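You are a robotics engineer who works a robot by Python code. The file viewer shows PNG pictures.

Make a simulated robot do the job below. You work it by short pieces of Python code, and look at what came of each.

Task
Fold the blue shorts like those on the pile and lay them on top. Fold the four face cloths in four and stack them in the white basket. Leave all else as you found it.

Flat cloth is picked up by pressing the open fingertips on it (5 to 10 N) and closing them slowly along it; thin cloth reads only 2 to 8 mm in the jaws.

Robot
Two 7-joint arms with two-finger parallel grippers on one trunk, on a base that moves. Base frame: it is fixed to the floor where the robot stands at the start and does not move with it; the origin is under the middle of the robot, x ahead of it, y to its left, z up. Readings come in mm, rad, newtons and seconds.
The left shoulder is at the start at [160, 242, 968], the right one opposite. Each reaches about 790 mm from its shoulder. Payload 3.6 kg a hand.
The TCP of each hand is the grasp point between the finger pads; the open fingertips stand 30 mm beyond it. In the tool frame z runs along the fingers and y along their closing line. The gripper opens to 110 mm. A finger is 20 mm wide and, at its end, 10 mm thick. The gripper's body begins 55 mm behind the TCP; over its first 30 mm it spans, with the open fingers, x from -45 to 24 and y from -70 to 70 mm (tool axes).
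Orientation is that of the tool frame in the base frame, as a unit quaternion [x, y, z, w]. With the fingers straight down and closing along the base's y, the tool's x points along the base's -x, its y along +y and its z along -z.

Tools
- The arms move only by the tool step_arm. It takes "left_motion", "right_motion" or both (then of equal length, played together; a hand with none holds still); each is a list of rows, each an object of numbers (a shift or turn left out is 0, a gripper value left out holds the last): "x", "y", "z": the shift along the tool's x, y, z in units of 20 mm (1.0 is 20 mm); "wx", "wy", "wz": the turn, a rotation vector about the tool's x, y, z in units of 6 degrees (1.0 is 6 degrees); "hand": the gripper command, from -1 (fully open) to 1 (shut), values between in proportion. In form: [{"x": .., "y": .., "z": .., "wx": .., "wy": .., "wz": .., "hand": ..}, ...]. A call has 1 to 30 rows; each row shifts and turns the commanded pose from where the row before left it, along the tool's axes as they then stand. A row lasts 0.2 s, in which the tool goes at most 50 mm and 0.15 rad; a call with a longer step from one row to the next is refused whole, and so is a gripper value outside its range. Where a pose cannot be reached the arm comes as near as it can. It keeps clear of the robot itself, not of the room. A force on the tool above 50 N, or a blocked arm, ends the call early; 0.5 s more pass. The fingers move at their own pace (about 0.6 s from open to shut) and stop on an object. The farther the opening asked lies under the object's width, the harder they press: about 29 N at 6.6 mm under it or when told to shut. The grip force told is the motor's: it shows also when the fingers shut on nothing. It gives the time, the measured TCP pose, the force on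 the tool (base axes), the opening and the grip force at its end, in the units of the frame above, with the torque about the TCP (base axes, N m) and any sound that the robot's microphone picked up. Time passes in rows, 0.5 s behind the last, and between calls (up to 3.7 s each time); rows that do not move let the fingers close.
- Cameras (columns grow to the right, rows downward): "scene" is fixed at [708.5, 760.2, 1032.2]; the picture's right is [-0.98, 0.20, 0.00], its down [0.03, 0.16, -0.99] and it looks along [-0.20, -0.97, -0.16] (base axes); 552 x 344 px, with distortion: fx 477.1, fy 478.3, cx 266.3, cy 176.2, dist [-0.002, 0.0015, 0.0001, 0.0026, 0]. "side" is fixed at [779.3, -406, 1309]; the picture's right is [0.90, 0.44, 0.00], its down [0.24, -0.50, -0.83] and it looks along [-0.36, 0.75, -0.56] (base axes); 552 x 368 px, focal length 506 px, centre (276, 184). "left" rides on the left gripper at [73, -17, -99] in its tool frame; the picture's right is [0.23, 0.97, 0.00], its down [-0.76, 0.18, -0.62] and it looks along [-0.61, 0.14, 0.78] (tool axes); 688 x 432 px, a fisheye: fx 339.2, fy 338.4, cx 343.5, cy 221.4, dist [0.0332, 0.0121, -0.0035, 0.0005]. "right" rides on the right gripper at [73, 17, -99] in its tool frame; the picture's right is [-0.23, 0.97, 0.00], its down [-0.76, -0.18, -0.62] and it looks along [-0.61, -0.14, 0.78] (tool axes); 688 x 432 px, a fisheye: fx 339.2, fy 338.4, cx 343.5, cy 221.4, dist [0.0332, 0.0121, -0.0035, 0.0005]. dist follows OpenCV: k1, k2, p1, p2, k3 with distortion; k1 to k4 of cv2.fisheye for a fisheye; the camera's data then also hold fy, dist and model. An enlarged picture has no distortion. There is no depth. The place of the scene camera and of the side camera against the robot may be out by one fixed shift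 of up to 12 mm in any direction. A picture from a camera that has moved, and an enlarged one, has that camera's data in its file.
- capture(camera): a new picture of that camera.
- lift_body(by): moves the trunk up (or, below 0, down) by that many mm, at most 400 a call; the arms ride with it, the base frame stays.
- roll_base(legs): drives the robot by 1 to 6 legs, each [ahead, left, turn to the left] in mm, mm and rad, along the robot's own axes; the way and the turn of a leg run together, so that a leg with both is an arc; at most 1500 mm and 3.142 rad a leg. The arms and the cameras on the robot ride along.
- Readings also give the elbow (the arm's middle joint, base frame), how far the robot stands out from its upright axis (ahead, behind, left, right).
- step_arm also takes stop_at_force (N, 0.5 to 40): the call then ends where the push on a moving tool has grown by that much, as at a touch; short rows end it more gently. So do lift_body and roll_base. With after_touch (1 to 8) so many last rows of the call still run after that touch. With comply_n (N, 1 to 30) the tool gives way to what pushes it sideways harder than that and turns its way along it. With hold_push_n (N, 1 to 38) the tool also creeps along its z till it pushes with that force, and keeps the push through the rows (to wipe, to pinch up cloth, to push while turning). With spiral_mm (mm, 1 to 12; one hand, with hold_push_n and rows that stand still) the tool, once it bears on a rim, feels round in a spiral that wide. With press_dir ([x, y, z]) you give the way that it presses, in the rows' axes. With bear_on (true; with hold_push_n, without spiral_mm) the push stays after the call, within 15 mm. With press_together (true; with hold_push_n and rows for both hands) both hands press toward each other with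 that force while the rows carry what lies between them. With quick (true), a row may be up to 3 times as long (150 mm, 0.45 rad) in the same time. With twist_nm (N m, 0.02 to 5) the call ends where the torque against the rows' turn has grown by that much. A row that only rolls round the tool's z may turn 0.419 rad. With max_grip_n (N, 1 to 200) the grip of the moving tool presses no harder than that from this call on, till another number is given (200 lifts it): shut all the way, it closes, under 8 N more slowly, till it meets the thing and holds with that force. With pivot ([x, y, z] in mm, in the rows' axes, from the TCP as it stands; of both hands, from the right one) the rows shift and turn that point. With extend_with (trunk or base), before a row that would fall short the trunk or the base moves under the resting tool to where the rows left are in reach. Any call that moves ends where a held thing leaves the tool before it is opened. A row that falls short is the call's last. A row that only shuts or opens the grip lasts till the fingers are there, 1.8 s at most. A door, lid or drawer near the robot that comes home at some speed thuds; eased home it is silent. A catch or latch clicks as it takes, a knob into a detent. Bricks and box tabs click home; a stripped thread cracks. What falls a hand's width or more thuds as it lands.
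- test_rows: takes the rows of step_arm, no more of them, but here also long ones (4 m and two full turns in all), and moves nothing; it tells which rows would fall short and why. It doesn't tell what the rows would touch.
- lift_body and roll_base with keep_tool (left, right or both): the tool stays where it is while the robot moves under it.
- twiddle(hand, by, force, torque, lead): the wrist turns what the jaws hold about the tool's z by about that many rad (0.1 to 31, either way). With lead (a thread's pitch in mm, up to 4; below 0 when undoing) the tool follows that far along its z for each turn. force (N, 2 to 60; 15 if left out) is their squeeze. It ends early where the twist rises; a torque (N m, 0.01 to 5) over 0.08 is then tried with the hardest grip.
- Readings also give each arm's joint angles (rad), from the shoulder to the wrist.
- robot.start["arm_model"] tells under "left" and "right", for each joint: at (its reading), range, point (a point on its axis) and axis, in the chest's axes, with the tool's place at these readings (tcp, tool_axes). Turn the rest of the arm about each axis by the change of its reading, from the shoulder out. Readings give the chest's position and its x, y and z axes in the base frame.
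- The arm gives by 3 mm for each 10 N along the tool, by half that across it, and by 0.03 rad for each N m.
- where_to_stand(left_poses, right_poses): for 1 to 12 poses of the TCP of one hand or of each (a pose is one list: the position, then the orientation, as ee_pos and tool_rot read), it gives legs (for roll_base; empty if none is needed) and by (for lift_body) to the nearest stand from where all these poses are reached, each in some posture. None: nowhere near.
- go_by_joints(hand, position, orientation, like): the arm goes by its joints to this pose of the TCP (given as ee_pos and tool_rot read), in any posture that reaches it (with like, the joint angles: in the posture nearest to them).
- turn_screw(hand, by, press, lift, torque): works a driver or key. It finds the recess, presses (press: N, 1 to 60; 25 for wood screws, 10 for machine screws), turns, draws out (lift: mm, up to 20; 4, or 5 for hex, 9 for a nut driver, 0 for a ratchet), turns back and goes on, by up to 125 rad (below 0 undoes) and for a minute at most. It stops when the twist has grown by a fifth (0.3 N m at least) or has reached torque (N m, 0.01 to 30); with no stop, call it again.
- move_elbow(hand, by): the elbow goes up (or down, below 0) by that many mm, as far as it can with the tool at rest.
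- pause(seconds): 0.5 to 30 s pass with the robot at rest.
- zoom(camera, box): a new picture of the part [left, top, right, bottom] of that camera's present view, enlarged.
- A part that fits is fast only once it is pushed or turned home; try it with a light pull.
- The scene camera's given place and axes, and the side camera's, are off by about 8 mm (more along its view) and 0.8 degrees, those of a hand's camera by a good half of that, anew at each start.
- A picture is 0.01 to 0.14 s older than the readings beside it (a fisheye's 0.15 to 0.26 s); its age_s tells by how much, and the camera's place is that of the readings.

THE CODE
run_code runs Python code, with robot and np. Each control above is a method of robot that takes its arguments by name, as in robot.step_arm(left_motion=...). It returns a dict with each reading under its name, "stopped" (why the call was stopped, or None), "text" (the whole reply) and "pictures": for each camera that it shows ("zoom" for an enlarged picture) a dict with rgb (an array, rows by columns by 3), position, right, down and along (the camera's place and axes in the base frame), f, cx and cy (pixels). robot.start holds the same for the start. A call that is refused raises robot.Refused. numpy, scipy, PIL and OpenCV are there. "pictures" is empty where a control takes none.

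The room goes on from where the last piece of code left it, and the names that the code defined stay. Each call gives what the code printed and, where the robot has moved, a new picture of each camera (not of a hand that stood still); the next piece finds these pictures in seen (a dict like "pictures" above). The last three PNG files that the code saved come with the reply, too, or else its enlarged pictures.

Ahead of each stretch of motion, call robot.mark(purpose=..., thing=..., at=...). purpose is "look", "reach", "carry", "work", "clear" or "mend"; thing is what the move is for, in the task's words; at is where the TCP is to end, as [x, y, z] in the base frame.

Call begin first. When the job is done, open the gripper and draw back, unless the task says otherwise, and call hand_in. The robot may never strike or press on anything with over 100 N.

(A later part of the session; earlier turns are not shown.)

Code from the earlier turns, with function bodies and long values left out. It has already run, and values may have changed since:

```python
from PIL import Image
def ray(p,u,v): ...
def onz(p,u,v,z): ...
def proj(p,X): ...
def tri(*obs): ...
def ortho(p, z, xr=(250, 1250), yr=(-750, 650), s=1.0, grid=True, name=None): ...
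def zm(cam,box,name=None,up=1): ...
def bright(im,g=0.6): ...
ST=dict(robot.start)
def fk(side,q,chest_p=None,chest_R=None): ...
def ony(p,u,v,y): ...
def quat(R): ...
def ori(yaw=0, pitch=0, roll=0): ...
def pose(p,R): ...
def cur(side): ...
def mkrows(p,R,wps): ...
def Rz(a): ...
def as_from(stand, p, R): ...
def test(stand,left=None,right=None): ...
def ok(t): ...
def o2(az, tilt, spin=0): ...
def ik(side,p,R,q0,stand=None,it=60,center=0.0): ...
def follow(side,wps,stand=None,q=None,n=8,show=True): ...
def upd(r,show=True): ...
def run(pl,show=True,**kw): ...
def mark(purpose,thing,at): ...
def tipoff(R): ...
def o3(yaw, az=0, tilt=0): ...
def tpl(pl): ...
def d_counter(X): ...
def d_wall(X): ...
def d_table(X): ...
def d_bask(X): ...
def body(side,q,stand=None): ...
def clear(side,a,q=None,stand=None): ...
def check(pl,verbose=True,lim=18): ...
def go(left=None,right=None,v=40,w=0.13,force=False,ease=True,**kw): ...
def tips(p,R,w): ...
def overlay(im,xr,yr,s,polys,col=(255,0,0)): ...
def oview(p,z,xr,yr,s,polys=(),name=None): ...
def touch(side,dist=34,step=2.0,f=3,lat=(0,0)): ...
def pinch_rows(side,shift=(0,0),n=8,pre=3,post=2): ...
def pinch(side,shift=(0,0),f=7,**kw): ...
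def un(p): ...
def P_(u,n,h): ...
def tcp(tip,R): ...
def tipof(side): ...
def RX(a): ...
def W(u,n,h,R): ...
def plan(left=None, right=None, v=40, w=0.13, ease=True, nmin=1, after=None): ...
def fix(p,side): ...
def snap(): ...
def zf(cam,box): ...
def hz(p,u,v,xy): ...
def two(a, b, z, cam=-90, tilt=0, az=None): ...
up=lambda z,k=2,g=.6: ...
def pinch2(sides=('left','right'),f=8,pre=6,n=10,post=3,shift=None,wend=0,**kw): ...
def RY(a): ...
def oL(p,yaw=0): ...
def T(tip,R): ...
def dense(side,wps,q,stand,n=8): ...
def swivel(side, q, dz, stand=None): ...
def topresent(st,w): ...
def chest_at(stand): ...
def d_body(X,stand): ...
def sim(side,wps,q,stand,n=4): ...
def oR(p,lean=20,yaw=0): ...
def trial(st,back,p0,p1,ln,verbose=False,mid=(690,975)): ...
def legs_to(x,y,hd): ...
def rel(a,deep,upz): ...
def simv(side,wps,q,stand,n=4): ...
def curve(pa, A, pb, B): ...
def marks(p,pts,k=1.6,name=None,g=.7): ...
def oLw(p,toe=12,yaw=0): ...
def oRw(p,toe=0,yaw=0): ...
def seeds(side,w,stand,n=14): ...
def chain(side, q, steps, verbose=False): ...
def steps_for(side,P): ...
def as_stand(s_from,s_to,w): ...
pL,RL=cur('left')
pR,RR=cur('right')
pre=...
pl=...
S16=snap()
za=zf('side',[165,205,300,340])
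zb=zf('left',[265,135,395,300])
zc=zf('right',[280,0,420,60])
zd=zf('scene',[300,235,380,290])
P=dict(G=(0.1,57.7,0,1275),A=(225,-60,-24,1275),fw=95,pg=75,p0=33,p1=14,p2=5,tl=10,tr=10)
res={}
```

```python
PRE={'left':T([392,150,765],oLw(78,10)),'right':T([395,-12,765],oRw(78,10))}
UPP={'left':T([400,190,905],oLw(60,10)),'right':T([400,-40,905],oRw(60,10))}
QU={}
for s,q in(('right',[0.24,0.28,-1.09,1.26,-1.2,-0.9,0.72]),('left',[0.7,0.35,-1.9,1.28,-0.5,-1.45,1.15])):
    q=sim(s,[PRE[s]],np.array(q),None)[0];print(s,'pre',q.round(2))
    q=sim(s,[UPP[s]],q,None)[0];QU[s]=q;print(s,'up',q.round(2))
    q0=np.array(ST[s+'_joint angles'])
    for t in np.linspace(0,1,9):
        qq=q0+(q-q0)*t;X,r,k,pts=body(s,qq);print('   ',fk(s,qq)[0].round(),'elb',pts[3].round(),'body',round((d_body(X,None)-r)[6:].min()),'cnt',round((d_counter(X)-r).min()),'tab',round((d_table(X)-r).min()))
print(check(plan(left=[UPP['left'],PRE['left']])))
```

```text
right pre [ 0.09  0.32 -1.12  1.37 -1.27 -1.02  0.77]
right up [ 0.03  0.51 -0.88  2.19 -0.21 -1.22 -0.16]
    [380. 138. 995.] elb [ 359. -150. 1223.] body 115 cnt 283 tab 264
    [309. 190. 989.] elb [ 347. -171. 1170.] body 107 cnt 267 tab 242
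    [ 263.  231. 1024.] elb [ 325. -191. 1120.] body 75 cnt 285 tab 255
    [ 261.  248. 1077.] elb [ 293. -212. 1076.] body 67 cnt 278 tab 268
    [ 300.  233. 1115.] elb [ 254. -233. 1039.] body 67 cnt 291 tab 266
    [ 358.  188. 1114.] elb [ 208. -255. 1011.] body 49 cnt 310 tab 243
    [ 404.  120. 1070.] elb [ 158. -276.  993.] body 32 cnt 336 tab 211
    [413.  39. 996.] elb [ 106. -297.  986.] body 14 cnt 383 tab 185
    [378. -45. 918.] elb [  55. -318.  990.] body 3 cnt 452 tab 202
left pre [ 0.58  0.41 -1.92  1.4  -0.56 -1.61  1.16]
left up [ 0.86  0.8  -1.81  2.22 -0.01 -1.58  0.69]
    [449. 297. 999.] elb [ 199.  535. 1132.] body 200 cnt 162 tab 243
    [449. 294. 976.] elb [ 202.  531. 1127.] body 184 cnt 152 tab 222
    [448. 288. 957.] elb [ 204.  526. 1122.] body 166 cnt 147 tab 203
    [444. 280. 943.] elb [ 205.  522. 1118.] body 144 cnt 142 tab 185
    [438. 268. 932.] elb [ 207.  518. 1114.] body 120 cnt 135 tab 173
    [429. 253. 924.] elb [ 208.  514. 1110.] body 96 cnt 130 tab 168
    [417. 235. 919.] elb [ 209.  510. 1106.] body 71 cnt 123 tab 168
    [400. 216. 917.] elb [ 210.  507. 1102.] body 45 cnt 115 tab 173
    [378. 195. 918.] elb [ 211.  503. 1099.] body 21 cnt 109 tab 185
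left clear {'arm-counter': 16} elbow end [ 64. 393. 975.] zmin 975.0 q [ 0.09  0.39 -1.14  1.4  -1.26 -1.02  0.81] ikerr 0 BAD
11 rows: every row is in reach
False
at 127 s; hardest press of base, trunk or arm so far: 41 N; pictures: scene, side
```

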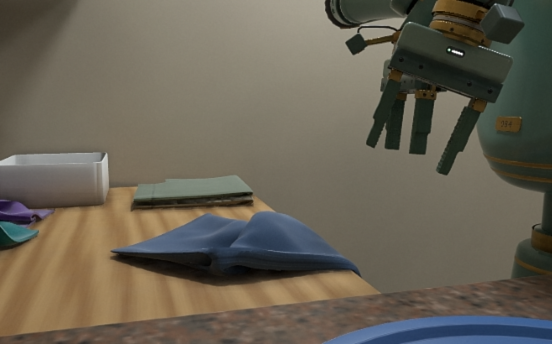

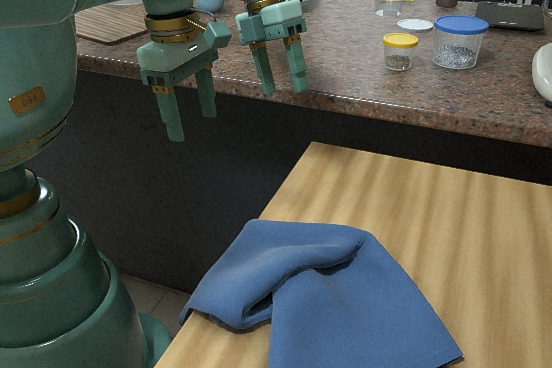

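```python
QP={}
for s,q in(('right',[0.24,0.28,-1.09,1.26,-1.2,-0.9,0.72]),('left',[0.72,0.35,-1.92,1.28,-0.5,-1.45,1.15])):
    q=sim(s,[PRE[s]],np.array(q),None)[0];QP[s]=q;print(s,'pre',q.round(2))
    q0=np.array(ST[s+'_joint angles'])
    for t in np.linspace(0,1,9):
        qq=q0+(q-q0)*t;X,r,k,pts=body(s,qq);P_1,R_1=fk(s,qq)[:2];print('   ',(P_1+30*R_1[:,2]).round(),'elb',pts[3].round(),'body',round((d_body(X,None)-r)[6:].min()),'cnt',round((d_counter(X)-r).min()),'tab',round((d_table(X)-r).min()))
```

```text
right pre [ 0.09  0.32 -1.12  1.37 -1.27 -1.02  0.77]
    [382. 139. 965.] elb [ 359. -150. 1223.] body 115 cnt 283 tab 264
    [354. 195. 938.] elb [ 347. -163. 1172.] body 116 cnt 259 tab 217
    [337. 244. 931.] elb [ 327. -177. 1123.] body 110 cnt 244 tab 184
    [342. 274. 935.] elb [ 297. -190. 1078.] body 98 cnt 246 tab 162
    [367. 277. 933.] elb [ 260. -203. 1040.] body 79 cnt 258 tab 127
    [403. 247. 915.] elb [ 217. -217. 1009.] body 55 cnt 263 tab 90
    [430. 185. 874.] elb [ 169. -231.  987.] body 31 cnt 294 tab 71
    [433.  95. 819.] elb [ 119. -245.  973.] body 15 cnt 357 tab 107
    [399. -11. 764.] elb [  67. -259.  969.] body 14 cnt 427 tab 154
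left pre [ 0.59  0.4  -1.93  1.4  -0.55 -1.62  1.17]
    [458. 293. 971.] elb [ 199.  535. 1132.] body 200 cnt 162 tab 243
    [470. 305. 916.] elb [ 204.  520. 1113.] body 192 cnt 133 tab 192
    [475. 313. 869.] elb [ 206.  504. 1095.] body 178 cnt 104 tab 139
    [476. 315. 832.] elb [ 206.  487. 1078.] body 158 cnt 86 tab 99
    [473. 307. 804.] elb [ 205.  469. 1061.] body 132 cnt 77 tab 83
    [467. 287. 785.] elb [ 202.  452. 1046.] body 103 cnt 63 tab 75
    [455. 252. 773.] elb [ 198.  434. 1032.] body 76 cnt 51 tab 77
    [433. 205. 767.] elb [ 192.  415. 1020.] body 55 cnt 45 tab 107
    [396. 149. 764.] elb [ 185.  397. 1009.] body 43 cnt 44 tab 142
at 127 s; hardest press of base, trunk or arm so far: 41 N; pictures: none, as the robot has not moved
```

```python
def jpath(s,q,show=True):
    q0=np.array(ST[s+'_joint angles']);o='left' if s=='right' else 'right';Xo,ro,_,_=body(o,ST[o+'_joint angles']);Po,Ro=cur(o)
    Xo=np.vstack([Xo,Po+30*Ro[:,2]]);ro=np.r_[ro,45];out=[]
    for t in np.linspace(0,1,15):
        qq=q0+(q-q0)*t;X,r,k,pts=body(s,qq);P_1,R_1=fk(s,qq)[:2]
        X=np.vstack([X]+[P_1+R_1@[0,y,30] for y in(-45,45)]);r=np.r_[r,10,10]
        out.append([(d_body(X,None)-r)[6:].min(),(d_counter(X)-r).min(),(d_table(X)-r).min(),(d_wall(X)-r).min(),(np.linalg.norm(X[:,None]-Xo[None],axis=2)-r[:,None]-ro[None]).min()])
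    return np.min(out,0).round()
for s,c in(('right',[([400,-70,840],72),([400,-110,850],72),([420,-100,880],70)]),('left',[([400,200,860],70),([395,190,840],72)])):
    for tp,pp in c:
        w=T(tp,(oLw if s=='left' else oRw)(pp,10));q=sim(s,[w],QP[s],None)[0]
        print(s,tp,q.round(2),'body/counter/table/wall/other',jpath(s,q),fk(s,q)[2][3].round())
```

```text
right [400, -70, 840] [ 0.02  0.59 -1.    1.87 -0.85 -0.95  0.34] body/counter/table/wall/other [ 19. 186.  65. 247.  30.] [  50. -338. 1000.]
right [400, -110, 850] [-0.    0.72 -0.97  1.94 -0.84 -0.93  0.39] body/counter/table/wall/other [ 39. 196.  70. 214.  41.] [  48. -372. 1022.]
right [420, -100, 880] [ 0.04  0.71 -0.92  2.04 -0.61 -0.96  0.19] body/counter/table/wall/other [ 42. 201.  75. 215.  41.] [  61. -369. 1020.]
left [400, 200, 860] [ 0.78  0.74 -1.92  1.98 -0.34 -1.58  0.9 ] body/counter/table/wall/other [ 21.  67.  32. 797.   1.] [ 202.  489. 1076.]
left [395, 190, 840] [ 0.73  0.67 -1.93  1.88 -0.4  -1.6   0.96] body/counter/table/wall/other [ 18.  54.  21. 788.   6.] [ 199.  473. 1060.]
at 127 s; hardest press of base, trunk or arm so far: 41 N; pictures: none, as the robot has not moved
```

```python
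def gj(s,w,q):
    r=robot.go_by_joints(hand=s,position=[float(x) for x in w[0]],orientation=[float(x) for x in quat(w[1])],like=[float(x) for x in q]);return upd(r)
mark('reach','blue shorts',[445,-10,770])
w=T([400,-110,850],oRw(72,10));q=sim('right',[w],QP['right'],None)[0];gj('right',w,q)
w=T([388,225,870],oLw(70,10));q=sim('left',[w],QP['left'],None)[0];print(jpath('left',q))
assert jpath('left',q).min()>15
mark('reach','blue shorts',[445,145,770])
gj('left',w,q)
r=go(left=[PRE['left']+(110,)],right=[PRE['right']+(110,)],v=30)
```

```text
left [448.6 297.6 999. ] F [-0.1, 0.4, -0.7] w 70.0 g 0.0 elb [ 198.  535. 1133.] q [ 0.8   0.92 -0.87  2.08  1.51 -1.78 -0.48]
right [ 374.7 -114.8  858.1] F [0.1, 0.1, 0.2] w 70.0 g 0.1 elb [  40. -368. 1021.] q [-0.04  0.7  -0.92  1.94 -0.85 -0.89  0.36]
base [0.4, 57.6, -0.0] chest [30.4, 57.3, 1275.5] t 130.6
  > hardest press of base, trunk or arm so far: 41 N
  > stops so far: 1
[ 27.  73.  42. 823. 276.]
left [363.5 229.3 878.8] F [-0.1, 1.0, -0.2] w 70.0 g 0.1 elb [ 178.  514. 1086.] q [ 0.72  0.84 -1.87  2.06 -0.42 -1.52  0.86]
right [ 375.1 -114.5  857.8] F [0.1, 0.2, 0.2] w 70.0 g 0.1 elb [  40. -368. 1019.] q [-0.04  0.7  -0.92  1.94 -0.85 -0.89  0.36]
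base [0.4, 57.6, -0.0] chest [30.6, 57.2, 1274.5] t 133.7
  > hardest press of base, trunk or arm so far: 41 N
  > stops so far: 1
left clear {'arm-counter': 36} elbow end [ 174.  401. 1004.] zmin 1004.0 q [ 0.54  0.42 -1.86  1.41 -0.62 -1.56  1.12] ikerr 0 
right clear {} elbow end [  56. -254.  967.] zmin 967.0 q [ 0.05  0.3  -1.05  1.37 -1.34 -0.97  0.76] ikerr 0 
6 rows: every row is in reach
left [367.8 154.9 770.8] F [0.0, 1.2, -0.2] w 109.8 g 0.0 elb [ 173.  401. 1004.] q [ 0.54  0.42 -1.85  1.4  -0.63 -1.56  1.12]
right [370.1 -15.6 770.7] F [0.0, -0.1, 0.2] w 109.8 g 0.0 elb [  56. -253.  968.] q [ 0.05  0.3  -1.05  1.36 -1.35 -0.97  0.77]
base [0.4, 57.6, -0.0] chest [30.5, 57.2, 1274.8] t 135.5
  > left joints allow a turn about the tool's z of: [4.712, -2.094]
  > right joints allow a turn about the tool's z of: [2.269, -4.712]
  > hardest press of base, trunk or arm so far: 41 N
  > stops so far: 1
at 136 s; hardest press of base, trunk or arm so far: 41 N; pictures: scene, right, left, side
```

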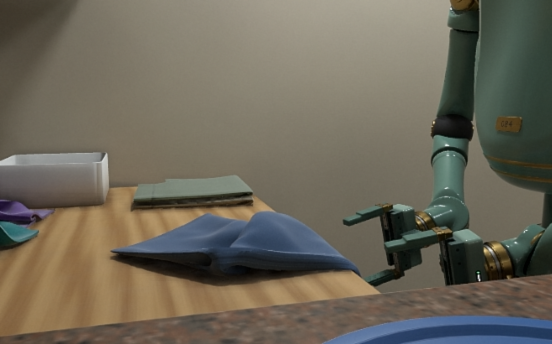

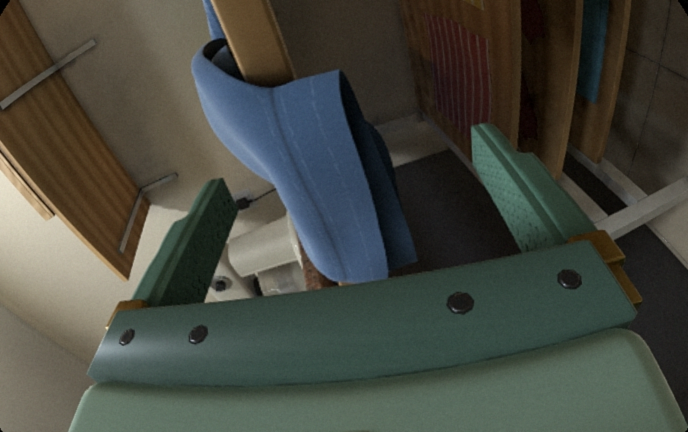

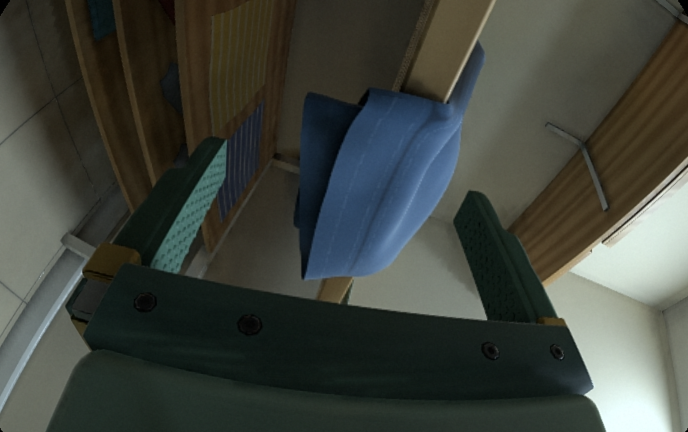

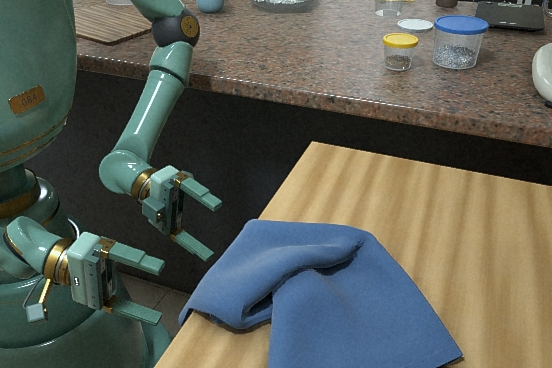

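```python
S17=snap()
zr=zf('right',[170,0,470,300]);zl=zf('left',[250,30,510,290])
Image.fromarray(np.hstack([up(zr,1.4,.5),up(zl,1.4,.5)])).save('r1.png')
```

```text
at 136 s; hardest press of base, trunk or arm so far: 41 N; pictures: r1.png
```

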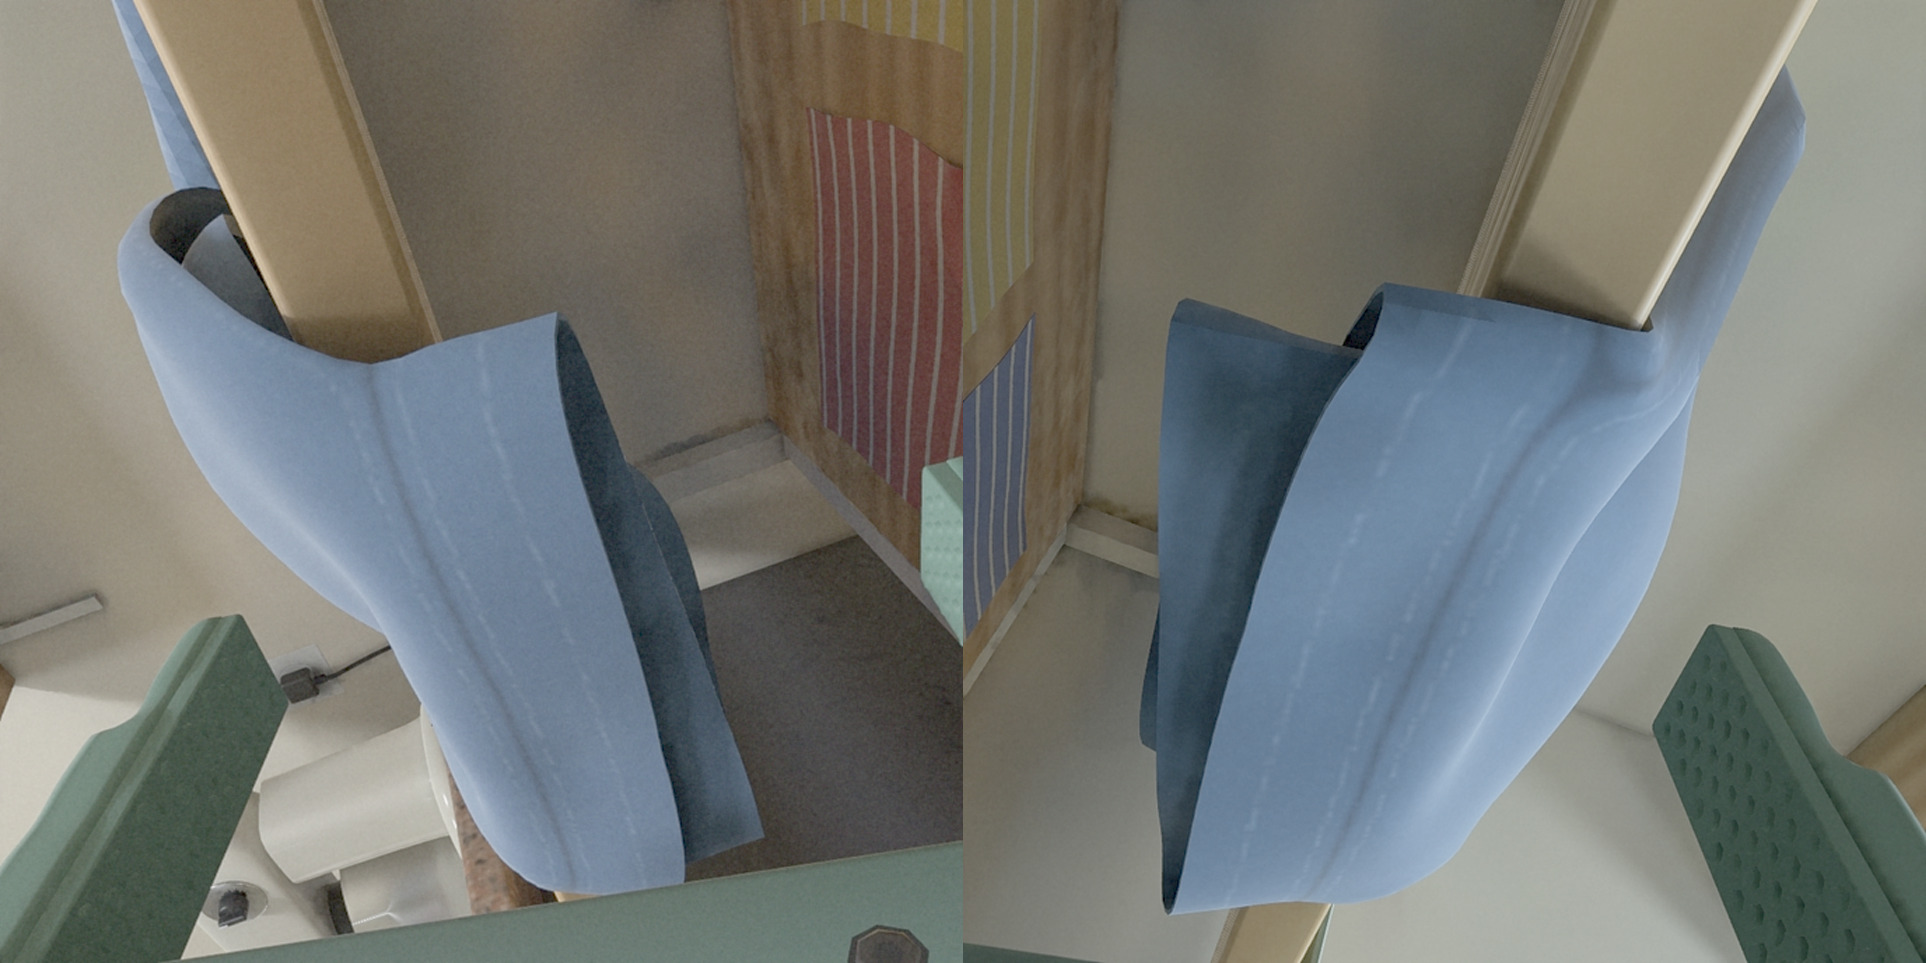

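```python
k=1.4
print('top corner',tri((zr,557/k,314/k),(zl,(1170-963)/k,912/k)))
print('long panel seam',tri((zr,763/k,835/k),(zl,(1182-963)/k,300/k)))
print('short panel seam',tri((zr,683/k,875/k),(zl,(1383-963)/k,287/k)))
print('lower half end',tri((zr,637/k,470/k),(zl,(1148-963)/k,749/k)))
for c in curve(zl,(np.array([(1142,740),(1143,700),(1150,655),(1157,620)])-[963,0])/k,zr,np.array([(625,462),(655,485),(683,530),(700,590),(708,670)])/k): print(c)
def onx(p,u,v,x):
    o,d=ray(p,u,v); return o+d*(x-o[0])/d[0]
print('edge top/bottom',onx(zr,280/k,310/k,482).round(),onx(zr,415/k,295/k,482).round(),onx(zl,(1655-963)/k,290/k,468).round(),onx(zl,(1495-963)/k,270/k,468).round())
zq=zf('right',[340,110,420,230]);Image.fromarray(up(zq,1.3,.4)).save('r2.png')
```

```text
top corner (array([455.6, -34.8, 750.7]), [1.3, 1.3])
long panel seam (array([452. , 156.2, 724.8]), [2.8, 2.8])
short panel seam (array([454.5, 168.7, 755.8]), [3.6, 3.6])
lower half end (array([472.8,  15.1, 734.7]), [2.0, 2.0])
(array([467.3,  24.4, 731.7]), [0.0, 0.0])
(array([473. ,  33.4, 728.8]), [0.0, 0.0])
(array([482.4,  40.8, 726.5]), [0.0, 0.0])
(array([490.7,  46. , 724.9]), [0.0, 0.0])
edge top/bottom [482. -43. 801.] [482. -37. 774.] [468. 177. 802.] [468. 172. 776.]
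at 136 s; hardest press of base, trunk or arm so far: 41 N; pictures: r2.png
```

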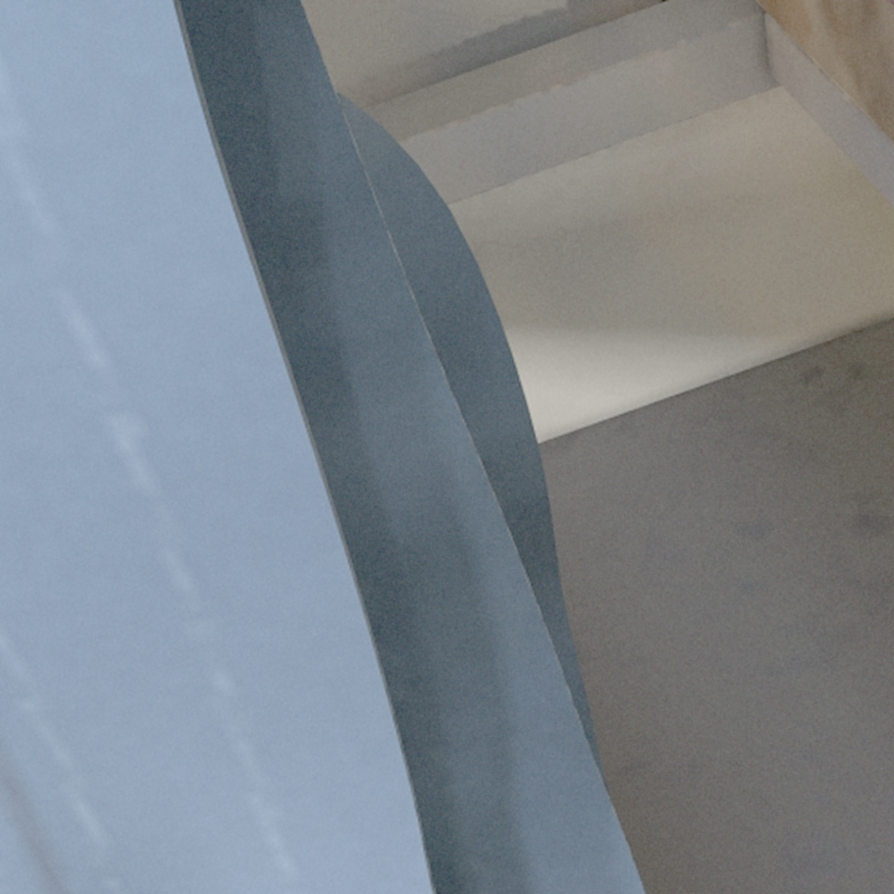

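```python
def lowpad(tip,R,w):
    d=R[:,1]*(-1 if R[2,1]>0 else 1)
    return (np.array(tip,float)-d*w/2-R[:,2]*30,R,w)
Rl=oLw(82,10)
pl=plan(left=[lowpad([440,146,714],Rl,110)[:2],lowpad([468,142,715],Rl,110)[:2]],v=25)
sc=[([468,142,723],103),([466,142,735],92),([461,142,752],78),([455,142,768],62),([449,142,783],46),([443,142,796],32),([440,142,803],18),([440,142,806],6),([440,142,807],0),([440,142,807],0)]
pl['left']+=[lowpad(a,Rl,w) for a,w in sc]
IGN={'hand-table'}
assert check(pl)
mark('reach','blue shorts',pl['left'][-1][0])
r=run(pl)
zr=zf('right',[170,0,470,300]);Image.fromarray(up(zr,1.4,.5)).save('s1.png')
```

```text
left clear {'arm-counter': 42} elbow end [ 197.  404. 1018.] zmin 1005.0 q [ 0.63  0.43 -1.82  1.46 -0.61 -1.54  1.05] ikerr 0 
15 rows: every row is in reach
left [410.7 147.3 810.7] F [-0.2, 1.1, -0.4] w 7.3 g 11.0 elb [ 198.  404. 1019.] q [ 0.64  0.43 -1.83  1.46 -0.6  -1.55  1.06]
right [370.2 -15.9 770.6] F [0.1, 0.0, 0.2] w 109.8 g 0.0 elb [  56. -253.  968.] q [ 0.05  0.3  -1.05  1.36 -1.35 -0.97  0.77]
base [0.4, 57.6, -0.0] chest [30.0, 57.4, 1275.2] t 138.9
  > left joints allow a turn about the tool's z of: [4.538, -2.269]
  > hardest press of base, trunk or arm so far: 41 N
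  > stops so far: 1
at 139 s; hardest press of base, trunk or arm so far: 41 N; pictures: scene, left, side, s1.png
```

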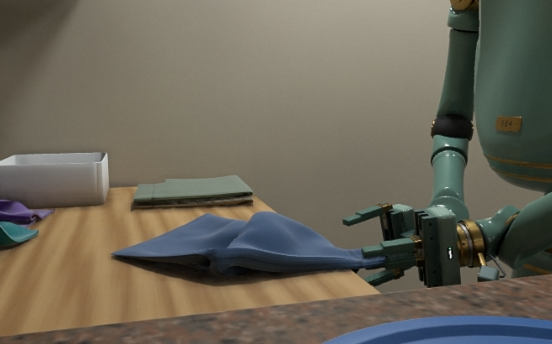

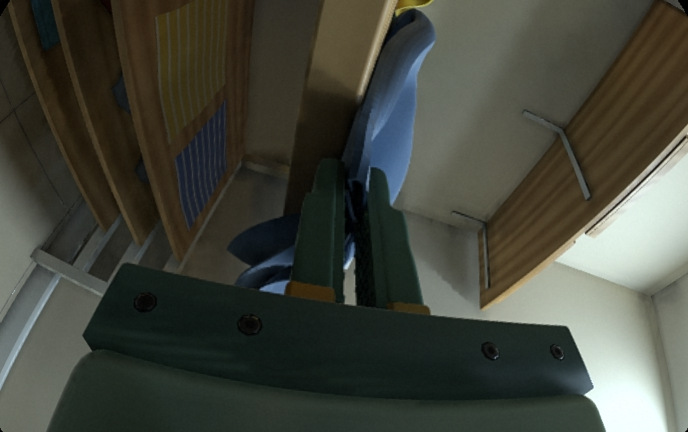

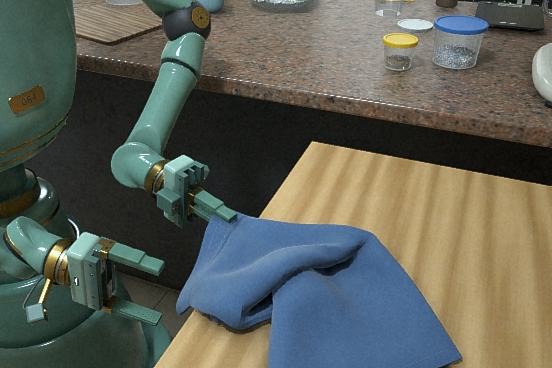

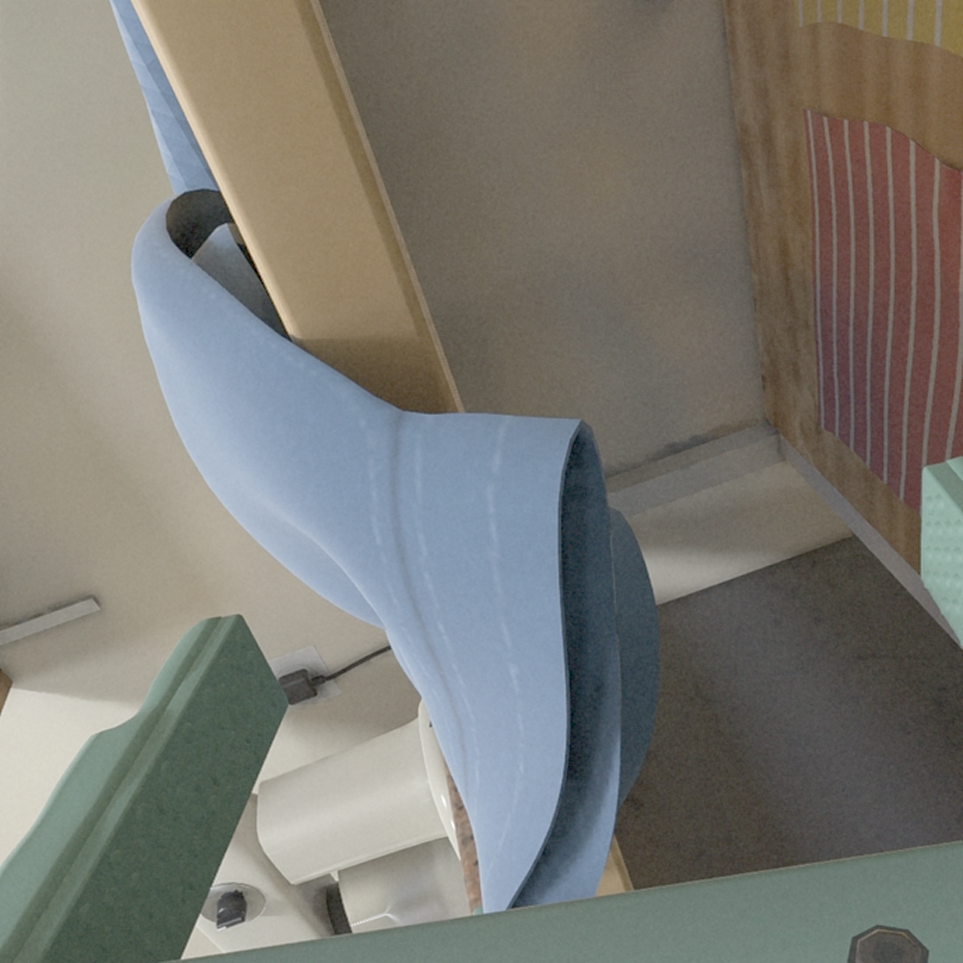

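```python
S18=snap()
zl=zf('left',[205,190,325,310]);zs=zf('side',[165,200,260,330])
Image.fromarray(np.hstack([up(zl,1.3,.45)[:846],up(zs,2.3,.6)[:846]])).save('s2.png')
```

```text
at 139 s; hardest press of base, trunk or arm so far: 41 N; pictures: none, as the robot has not moved
```

View /workdir/runs/start0/s2.png

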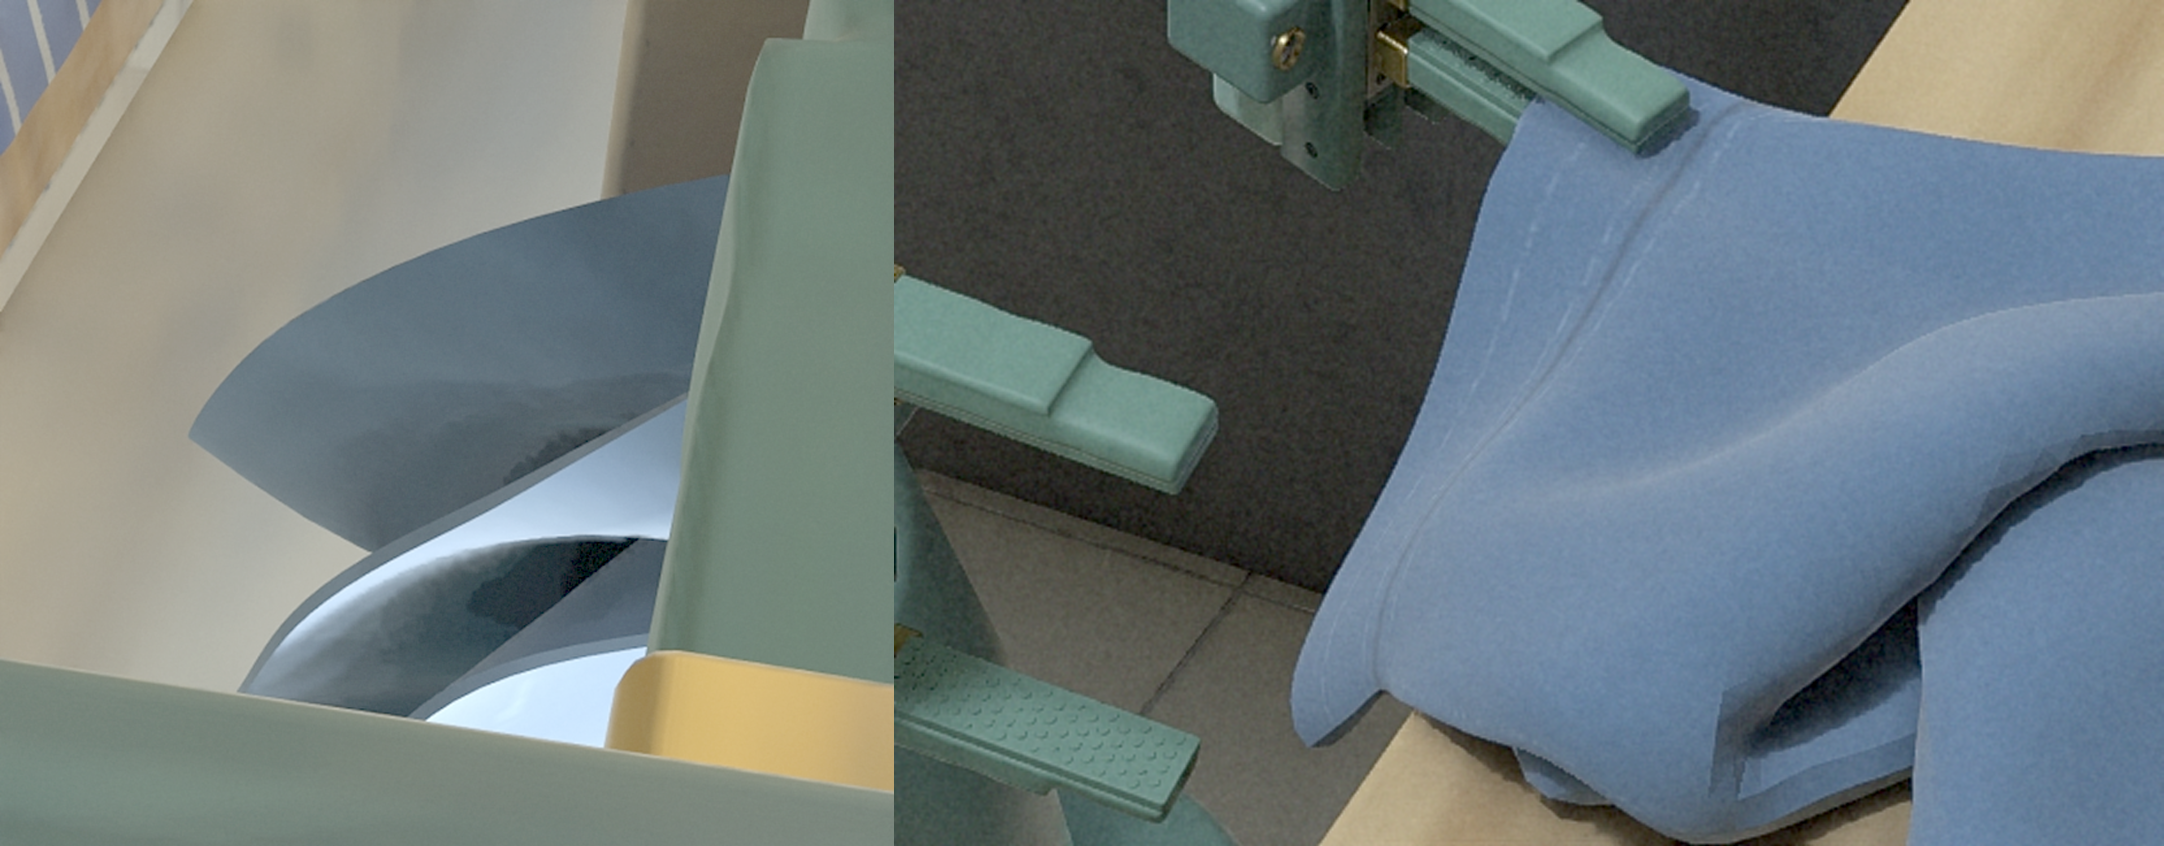

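```python
zr=zf('right',[170,0,470,300])
print(curve(zl,[(189/1.3,434/1.3)],zr,np.array([(612,510),(640,550),(657,610),(658,680),(645,750),(620,800)])/1.4))
print(curve(zl,np.array([(373,551),(500,490),(680,398)])/1.3,zr,np.array([(595,450),(610,520),(620,650),(618,800),(598,895)])/1.4))
Ra=oRw(82,24);Rb=oRw(82,10)
wp=[lowpad([405,45,728],oRw(80,20),104),lowpad([450,76,738],Ra,104),lowpad([456,72,764],Ra,78),lowpad([458,30,770],oRw(82,17),72),lowpad([458,-14,776],Rb,66),lowpad([450,-16,798],Rb,26)]
pl=plan(right=wp,v=16,w=.08)
check(pl)
```

```text
[(array([453.1,  42.8, 742.2]), [0.0, 0.0])]
[(array([421.9,  82.9, 771.4]), [0.0, 0.0]), (array([417.1, 102.9, 781.3]), [0.5, 0.5]), (array([422.7, 111.3, 786.6]), [5.4, 5.4])]
right clear {} elbow end [  81. -260.  971.] zmin 967.0 q [ 0.13  0.32 -1.    1.45 -1.29 -0.9   0.65] ikerr 0 
15 rows: every row is in reach
at 139 s; hardest press of base, trunk or arm so far: 41 N; pictures: scene, side, 582_zoom.png
```

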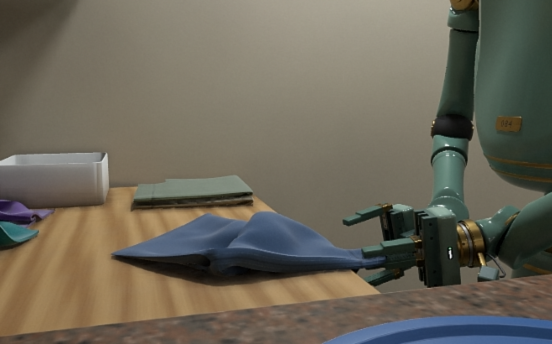

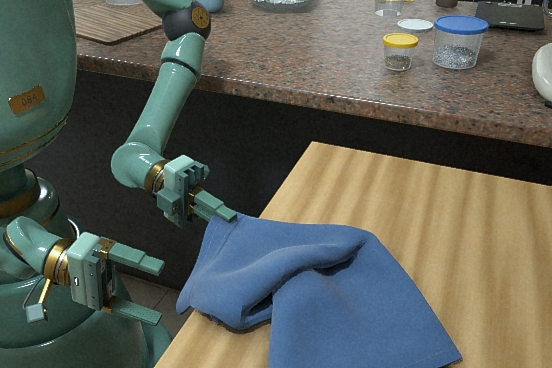

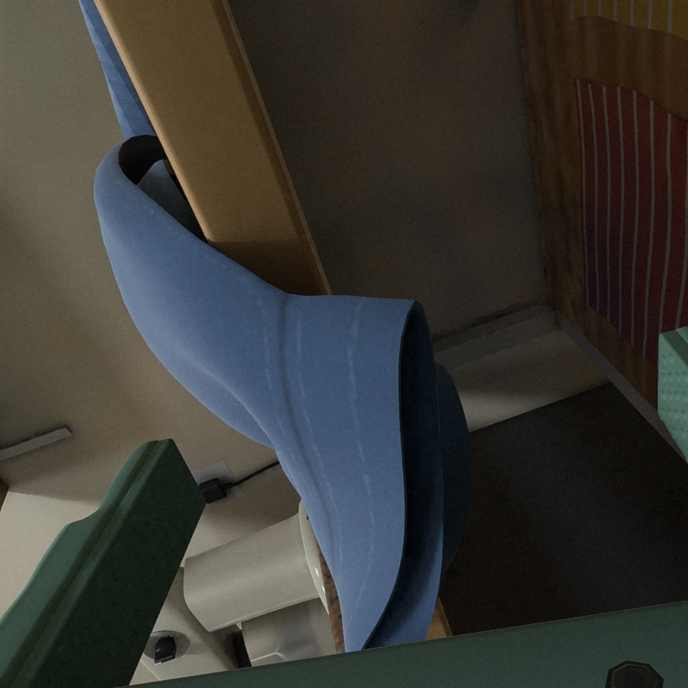

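```python
wp=[lowpad([405,45,728],oRw(80,20),104),lowpad([452,78,738],Ra,104),lowpad([463,74,762],Ra,80),lowpad([467,30,767],oRw(82,17),76),lowpad([467,-14,772],Rb,70),lowpad([452,-16,798],Rb,28)]
pl=plan(right=wp,v=14,w=.08)
assert check(pl)
mark('mend','blue shorts',wp[-1][0])
r=run(pl)
zr=zf('right',[200,30,470,300]);zl=zf('left',[205,130,385,310]);zs=zf('side',[165,200,300,340])
Image.fromarray(np.hstack([up(zr,1.2,.5)[:800],up(zl,1.2,.45)[:800]])).save('t1.png');Image.fromarray(up(zs,2,.6)).save('t2.png')
```

```text
right clear {} elbow end [  82. -260.  971.] zmin 967.0 q [ 0.13  0.32 -1.    1.45 -1.28 -0.9   0.64] ikerr 0 
18 rows: every row is in reach
left [410.7 147.3 810.7] F [-0.2, 1.4, -0.3] w 7.3 g 10.7 elb [ 198.  404. 1019.] q [ 0.64  0.43 -1.83  1.46 -0.6  -1.55  1.06]
right [425.  -21.2 815.8] F [0.2, 0.0, 0.1] w 28.3 g 0.0 elb [  83. -260.  972.] q [ 0.13  0.32 -1.01  1.44 -1.28 -0.91  0.64]
base [0.4, 57.6, -0.0] chest [30.1, 57.4, 1275.2] t 143.3
  > right joints allow a turn about the tool's z of: [2.269, -4.538]
  > hardest press of base, trunk or arm so far: 41 N
  > stops so far: 1
at 143 s; hardest press of base, trunk or arm so far: 41 N; pictures: scene, right, side, t1.png, t2.png
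```

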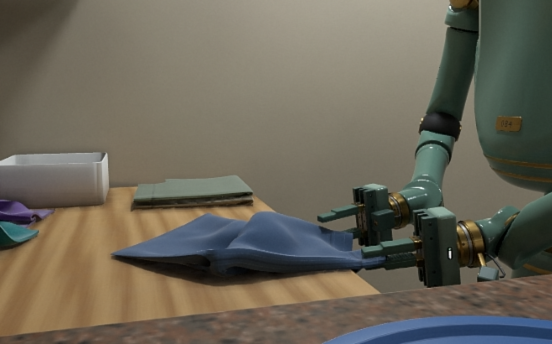

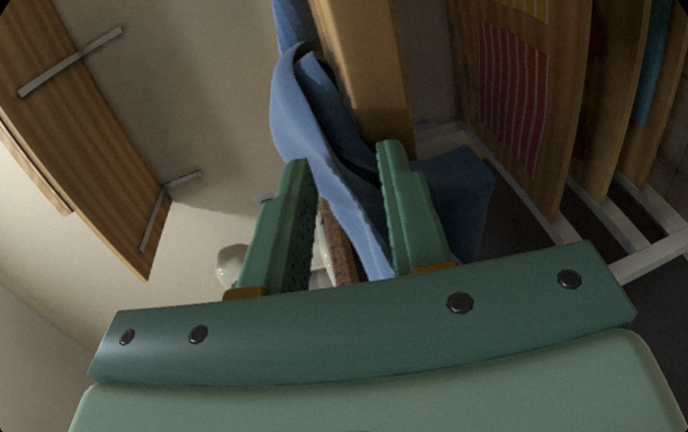

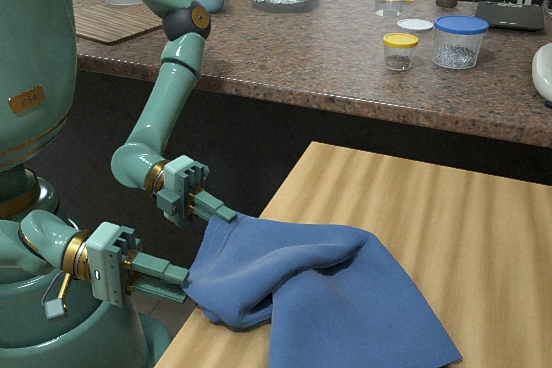

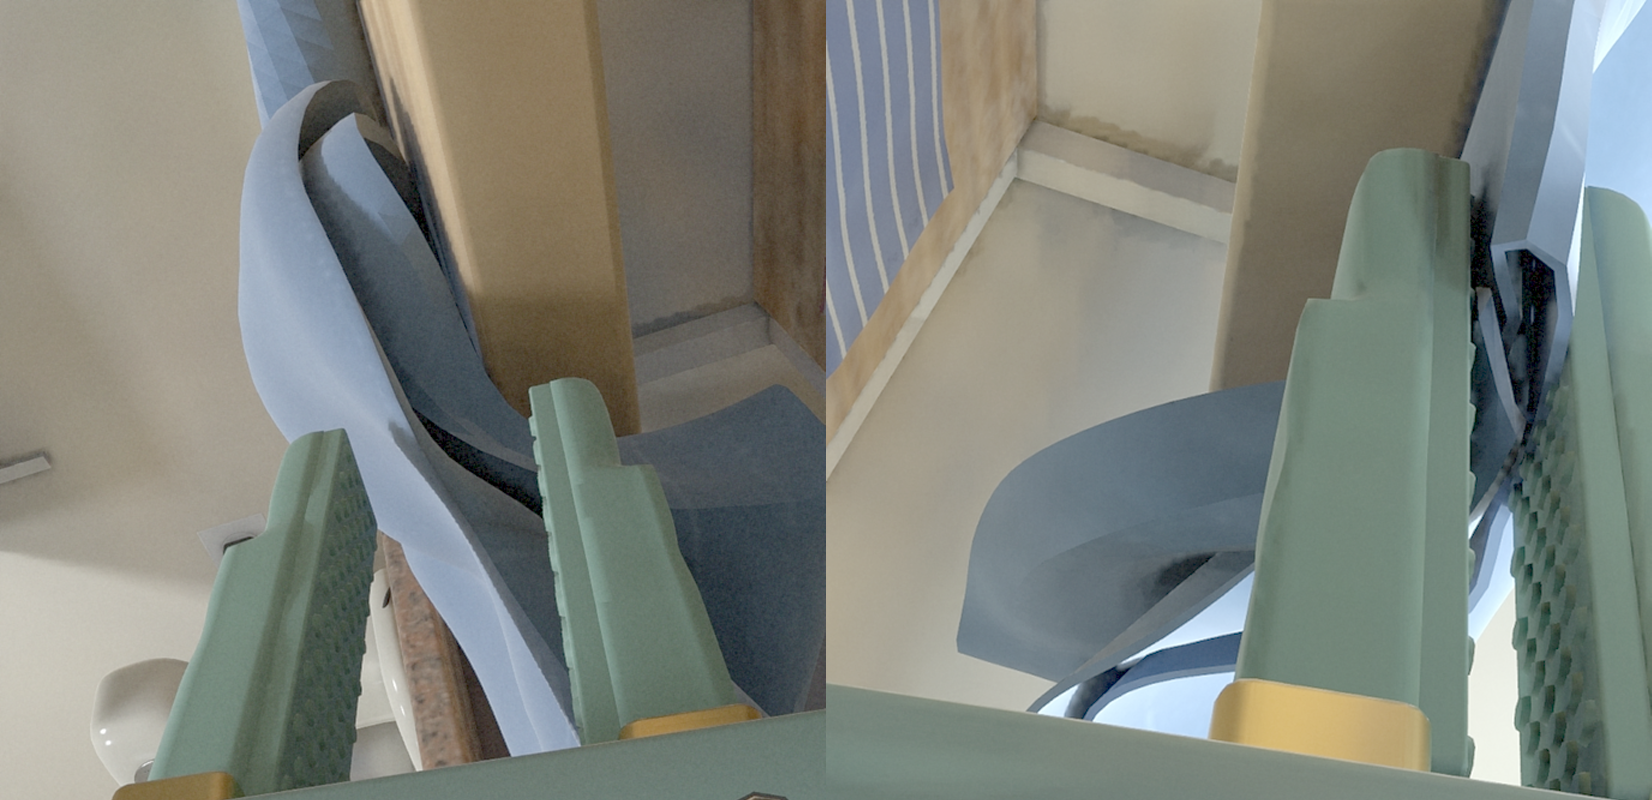

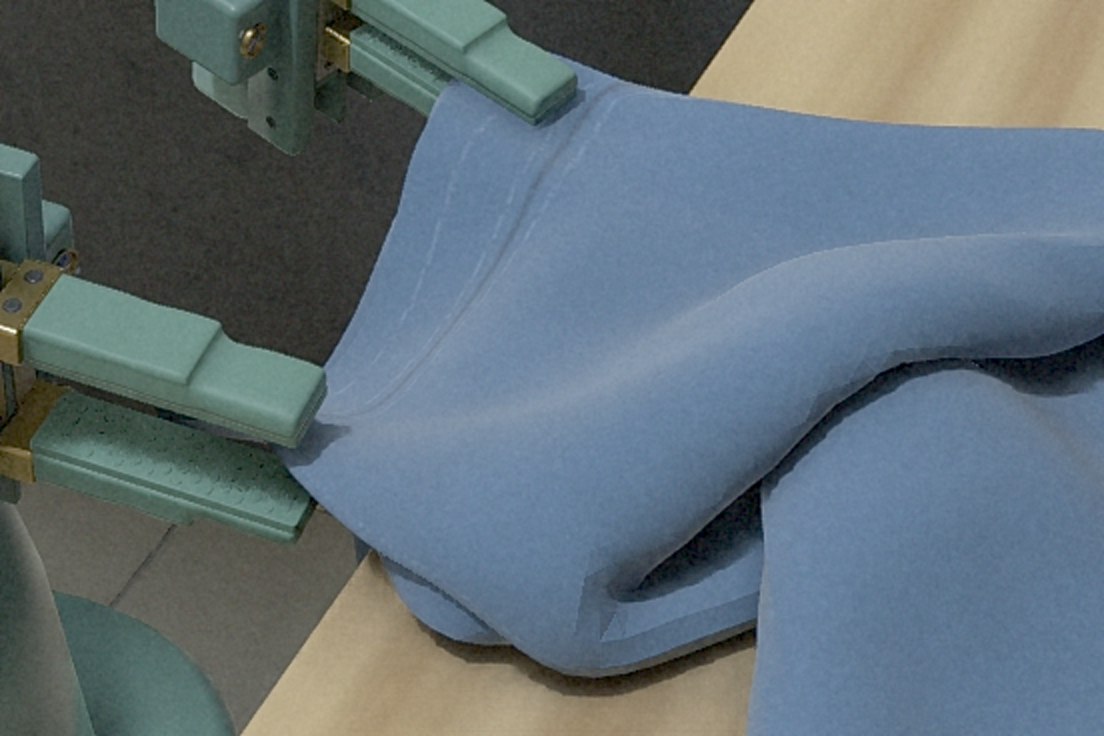

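```python
zr2=zf('right',[360,110,520,290]);Image.fromarray(up(zr2,1.3,.42)).save('t3.png')
print(curve(zl,np.array([(960-826,650),(975-826,520),(1030-826,450),(1150-826,405),(1280-826,382)])/1.2,zr,np.array([(560,440),(620,437),(700,420),(778,386),(800,392),(826,420)])/1.2))
print('top waist corner',tri((zr,450/1.2,475/1.2),(zs,160/2,415/2)))
Rc=snap()['right']
for P in([430,10,735],[440,30,735],[450,20,760]): print(P,proj(zr2,P)*1.3,proj(zl,P)*1.2+[826,0])
```

```text
[(array([459.9,   1. , 742. ]), [2.3, 2.3]), (array([477.1,  15.1, 735.5]), [0.0, 0.0]), (array([493.6,  18. , 739.4]), [0.1, 0.1]), (array([503.5,  28.6, 758.8]), [0.1, 0.1]), (array([514.4,  33. , 780.6]), [0.1, 0.1])]
top waist corner (array([424.5, -35.5, 818.1]), [7.2, 7.2])
[430, 10, 735] [[849.48500724 486.63027469]] [[855.47524187 758.05209294]]
[440, 30, 735] [[761.59481496 547.07942416]] [[873.87016662 642.53205905]]
[450, 20, 760] [[510.80844305 488.02964112]] [[1051.43415267  665.91900996]]
at 143 s; hardest press of base, trunk or arm so far: 41 N; pictures: t3.png
```

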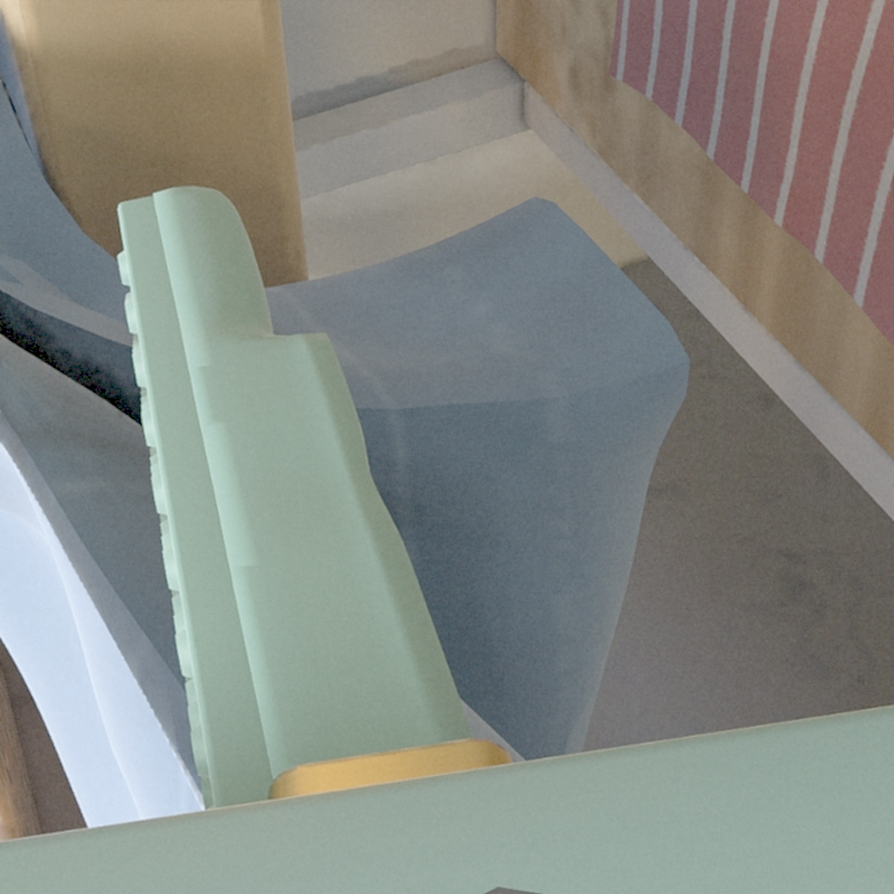

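```python
wp=[lowpad([442,-18,745],Rb,86),lowpad([440,0,720],oRw(82,13),110),lowpad([445,62,722],oRw(82,21),110),lowpad([460,70,760],oRw(82,22),80),lowpad([460,52,784],oRw(82,19),56),lowpad([456,16,794],oRw(82,12),42),lowpad([453,14,800],oRw(82,11),24)]
pl=plan(right=wp,v=16,w=.08)
assert check(pl)
mark('mend','blue shorts',wp[-1][0])
r=run(pl)
zr=zf('right',[230,50,490,300]);zs=zf('side',[165,200,300,340])
Image.fromarray(np.hstack([up(zr,1.07,.5)[:736],up(zs,2,.6)])).save('t4.png')
```

```text
right clear {} elbow end [  87. -239.  967.] zmin 967.0 q [ 0.15  0.25 -1.02  1.4  -1.3  -0.9   0.62] ikerr 0 
14 rows: every row is in reach
left [410.8 147.2 810.8] F [-0.3, 0.8, -0.4] w 7.0 g 10.5 elb [ 198.  404. 1019.] q [ 0.64  0.43 -1.83  1.46 -0.6  -1.55  1.06]
right [425.3   7.8 816.1] F [0.1, 0.3, 0.0] w 24.1 g 0.0 elb [  88. -241.  968.] q [ 0.15  0.26 -1.03  1.4  -1.29 -0.91  0.63]
base [0.4, 57.6, -0.0] chest [30.2, 57.4, 1274.9] t 146.6
  > right joints allow a turn about the tool's z of: [2.269, -4.538]
  > hardest press of base, trunk or arm so far: 41 N
  > stops so far: 1
at 147 s; hardest press of base, trunk or arm so far: 41 N; pictures: scene, right, side, t4.png
```

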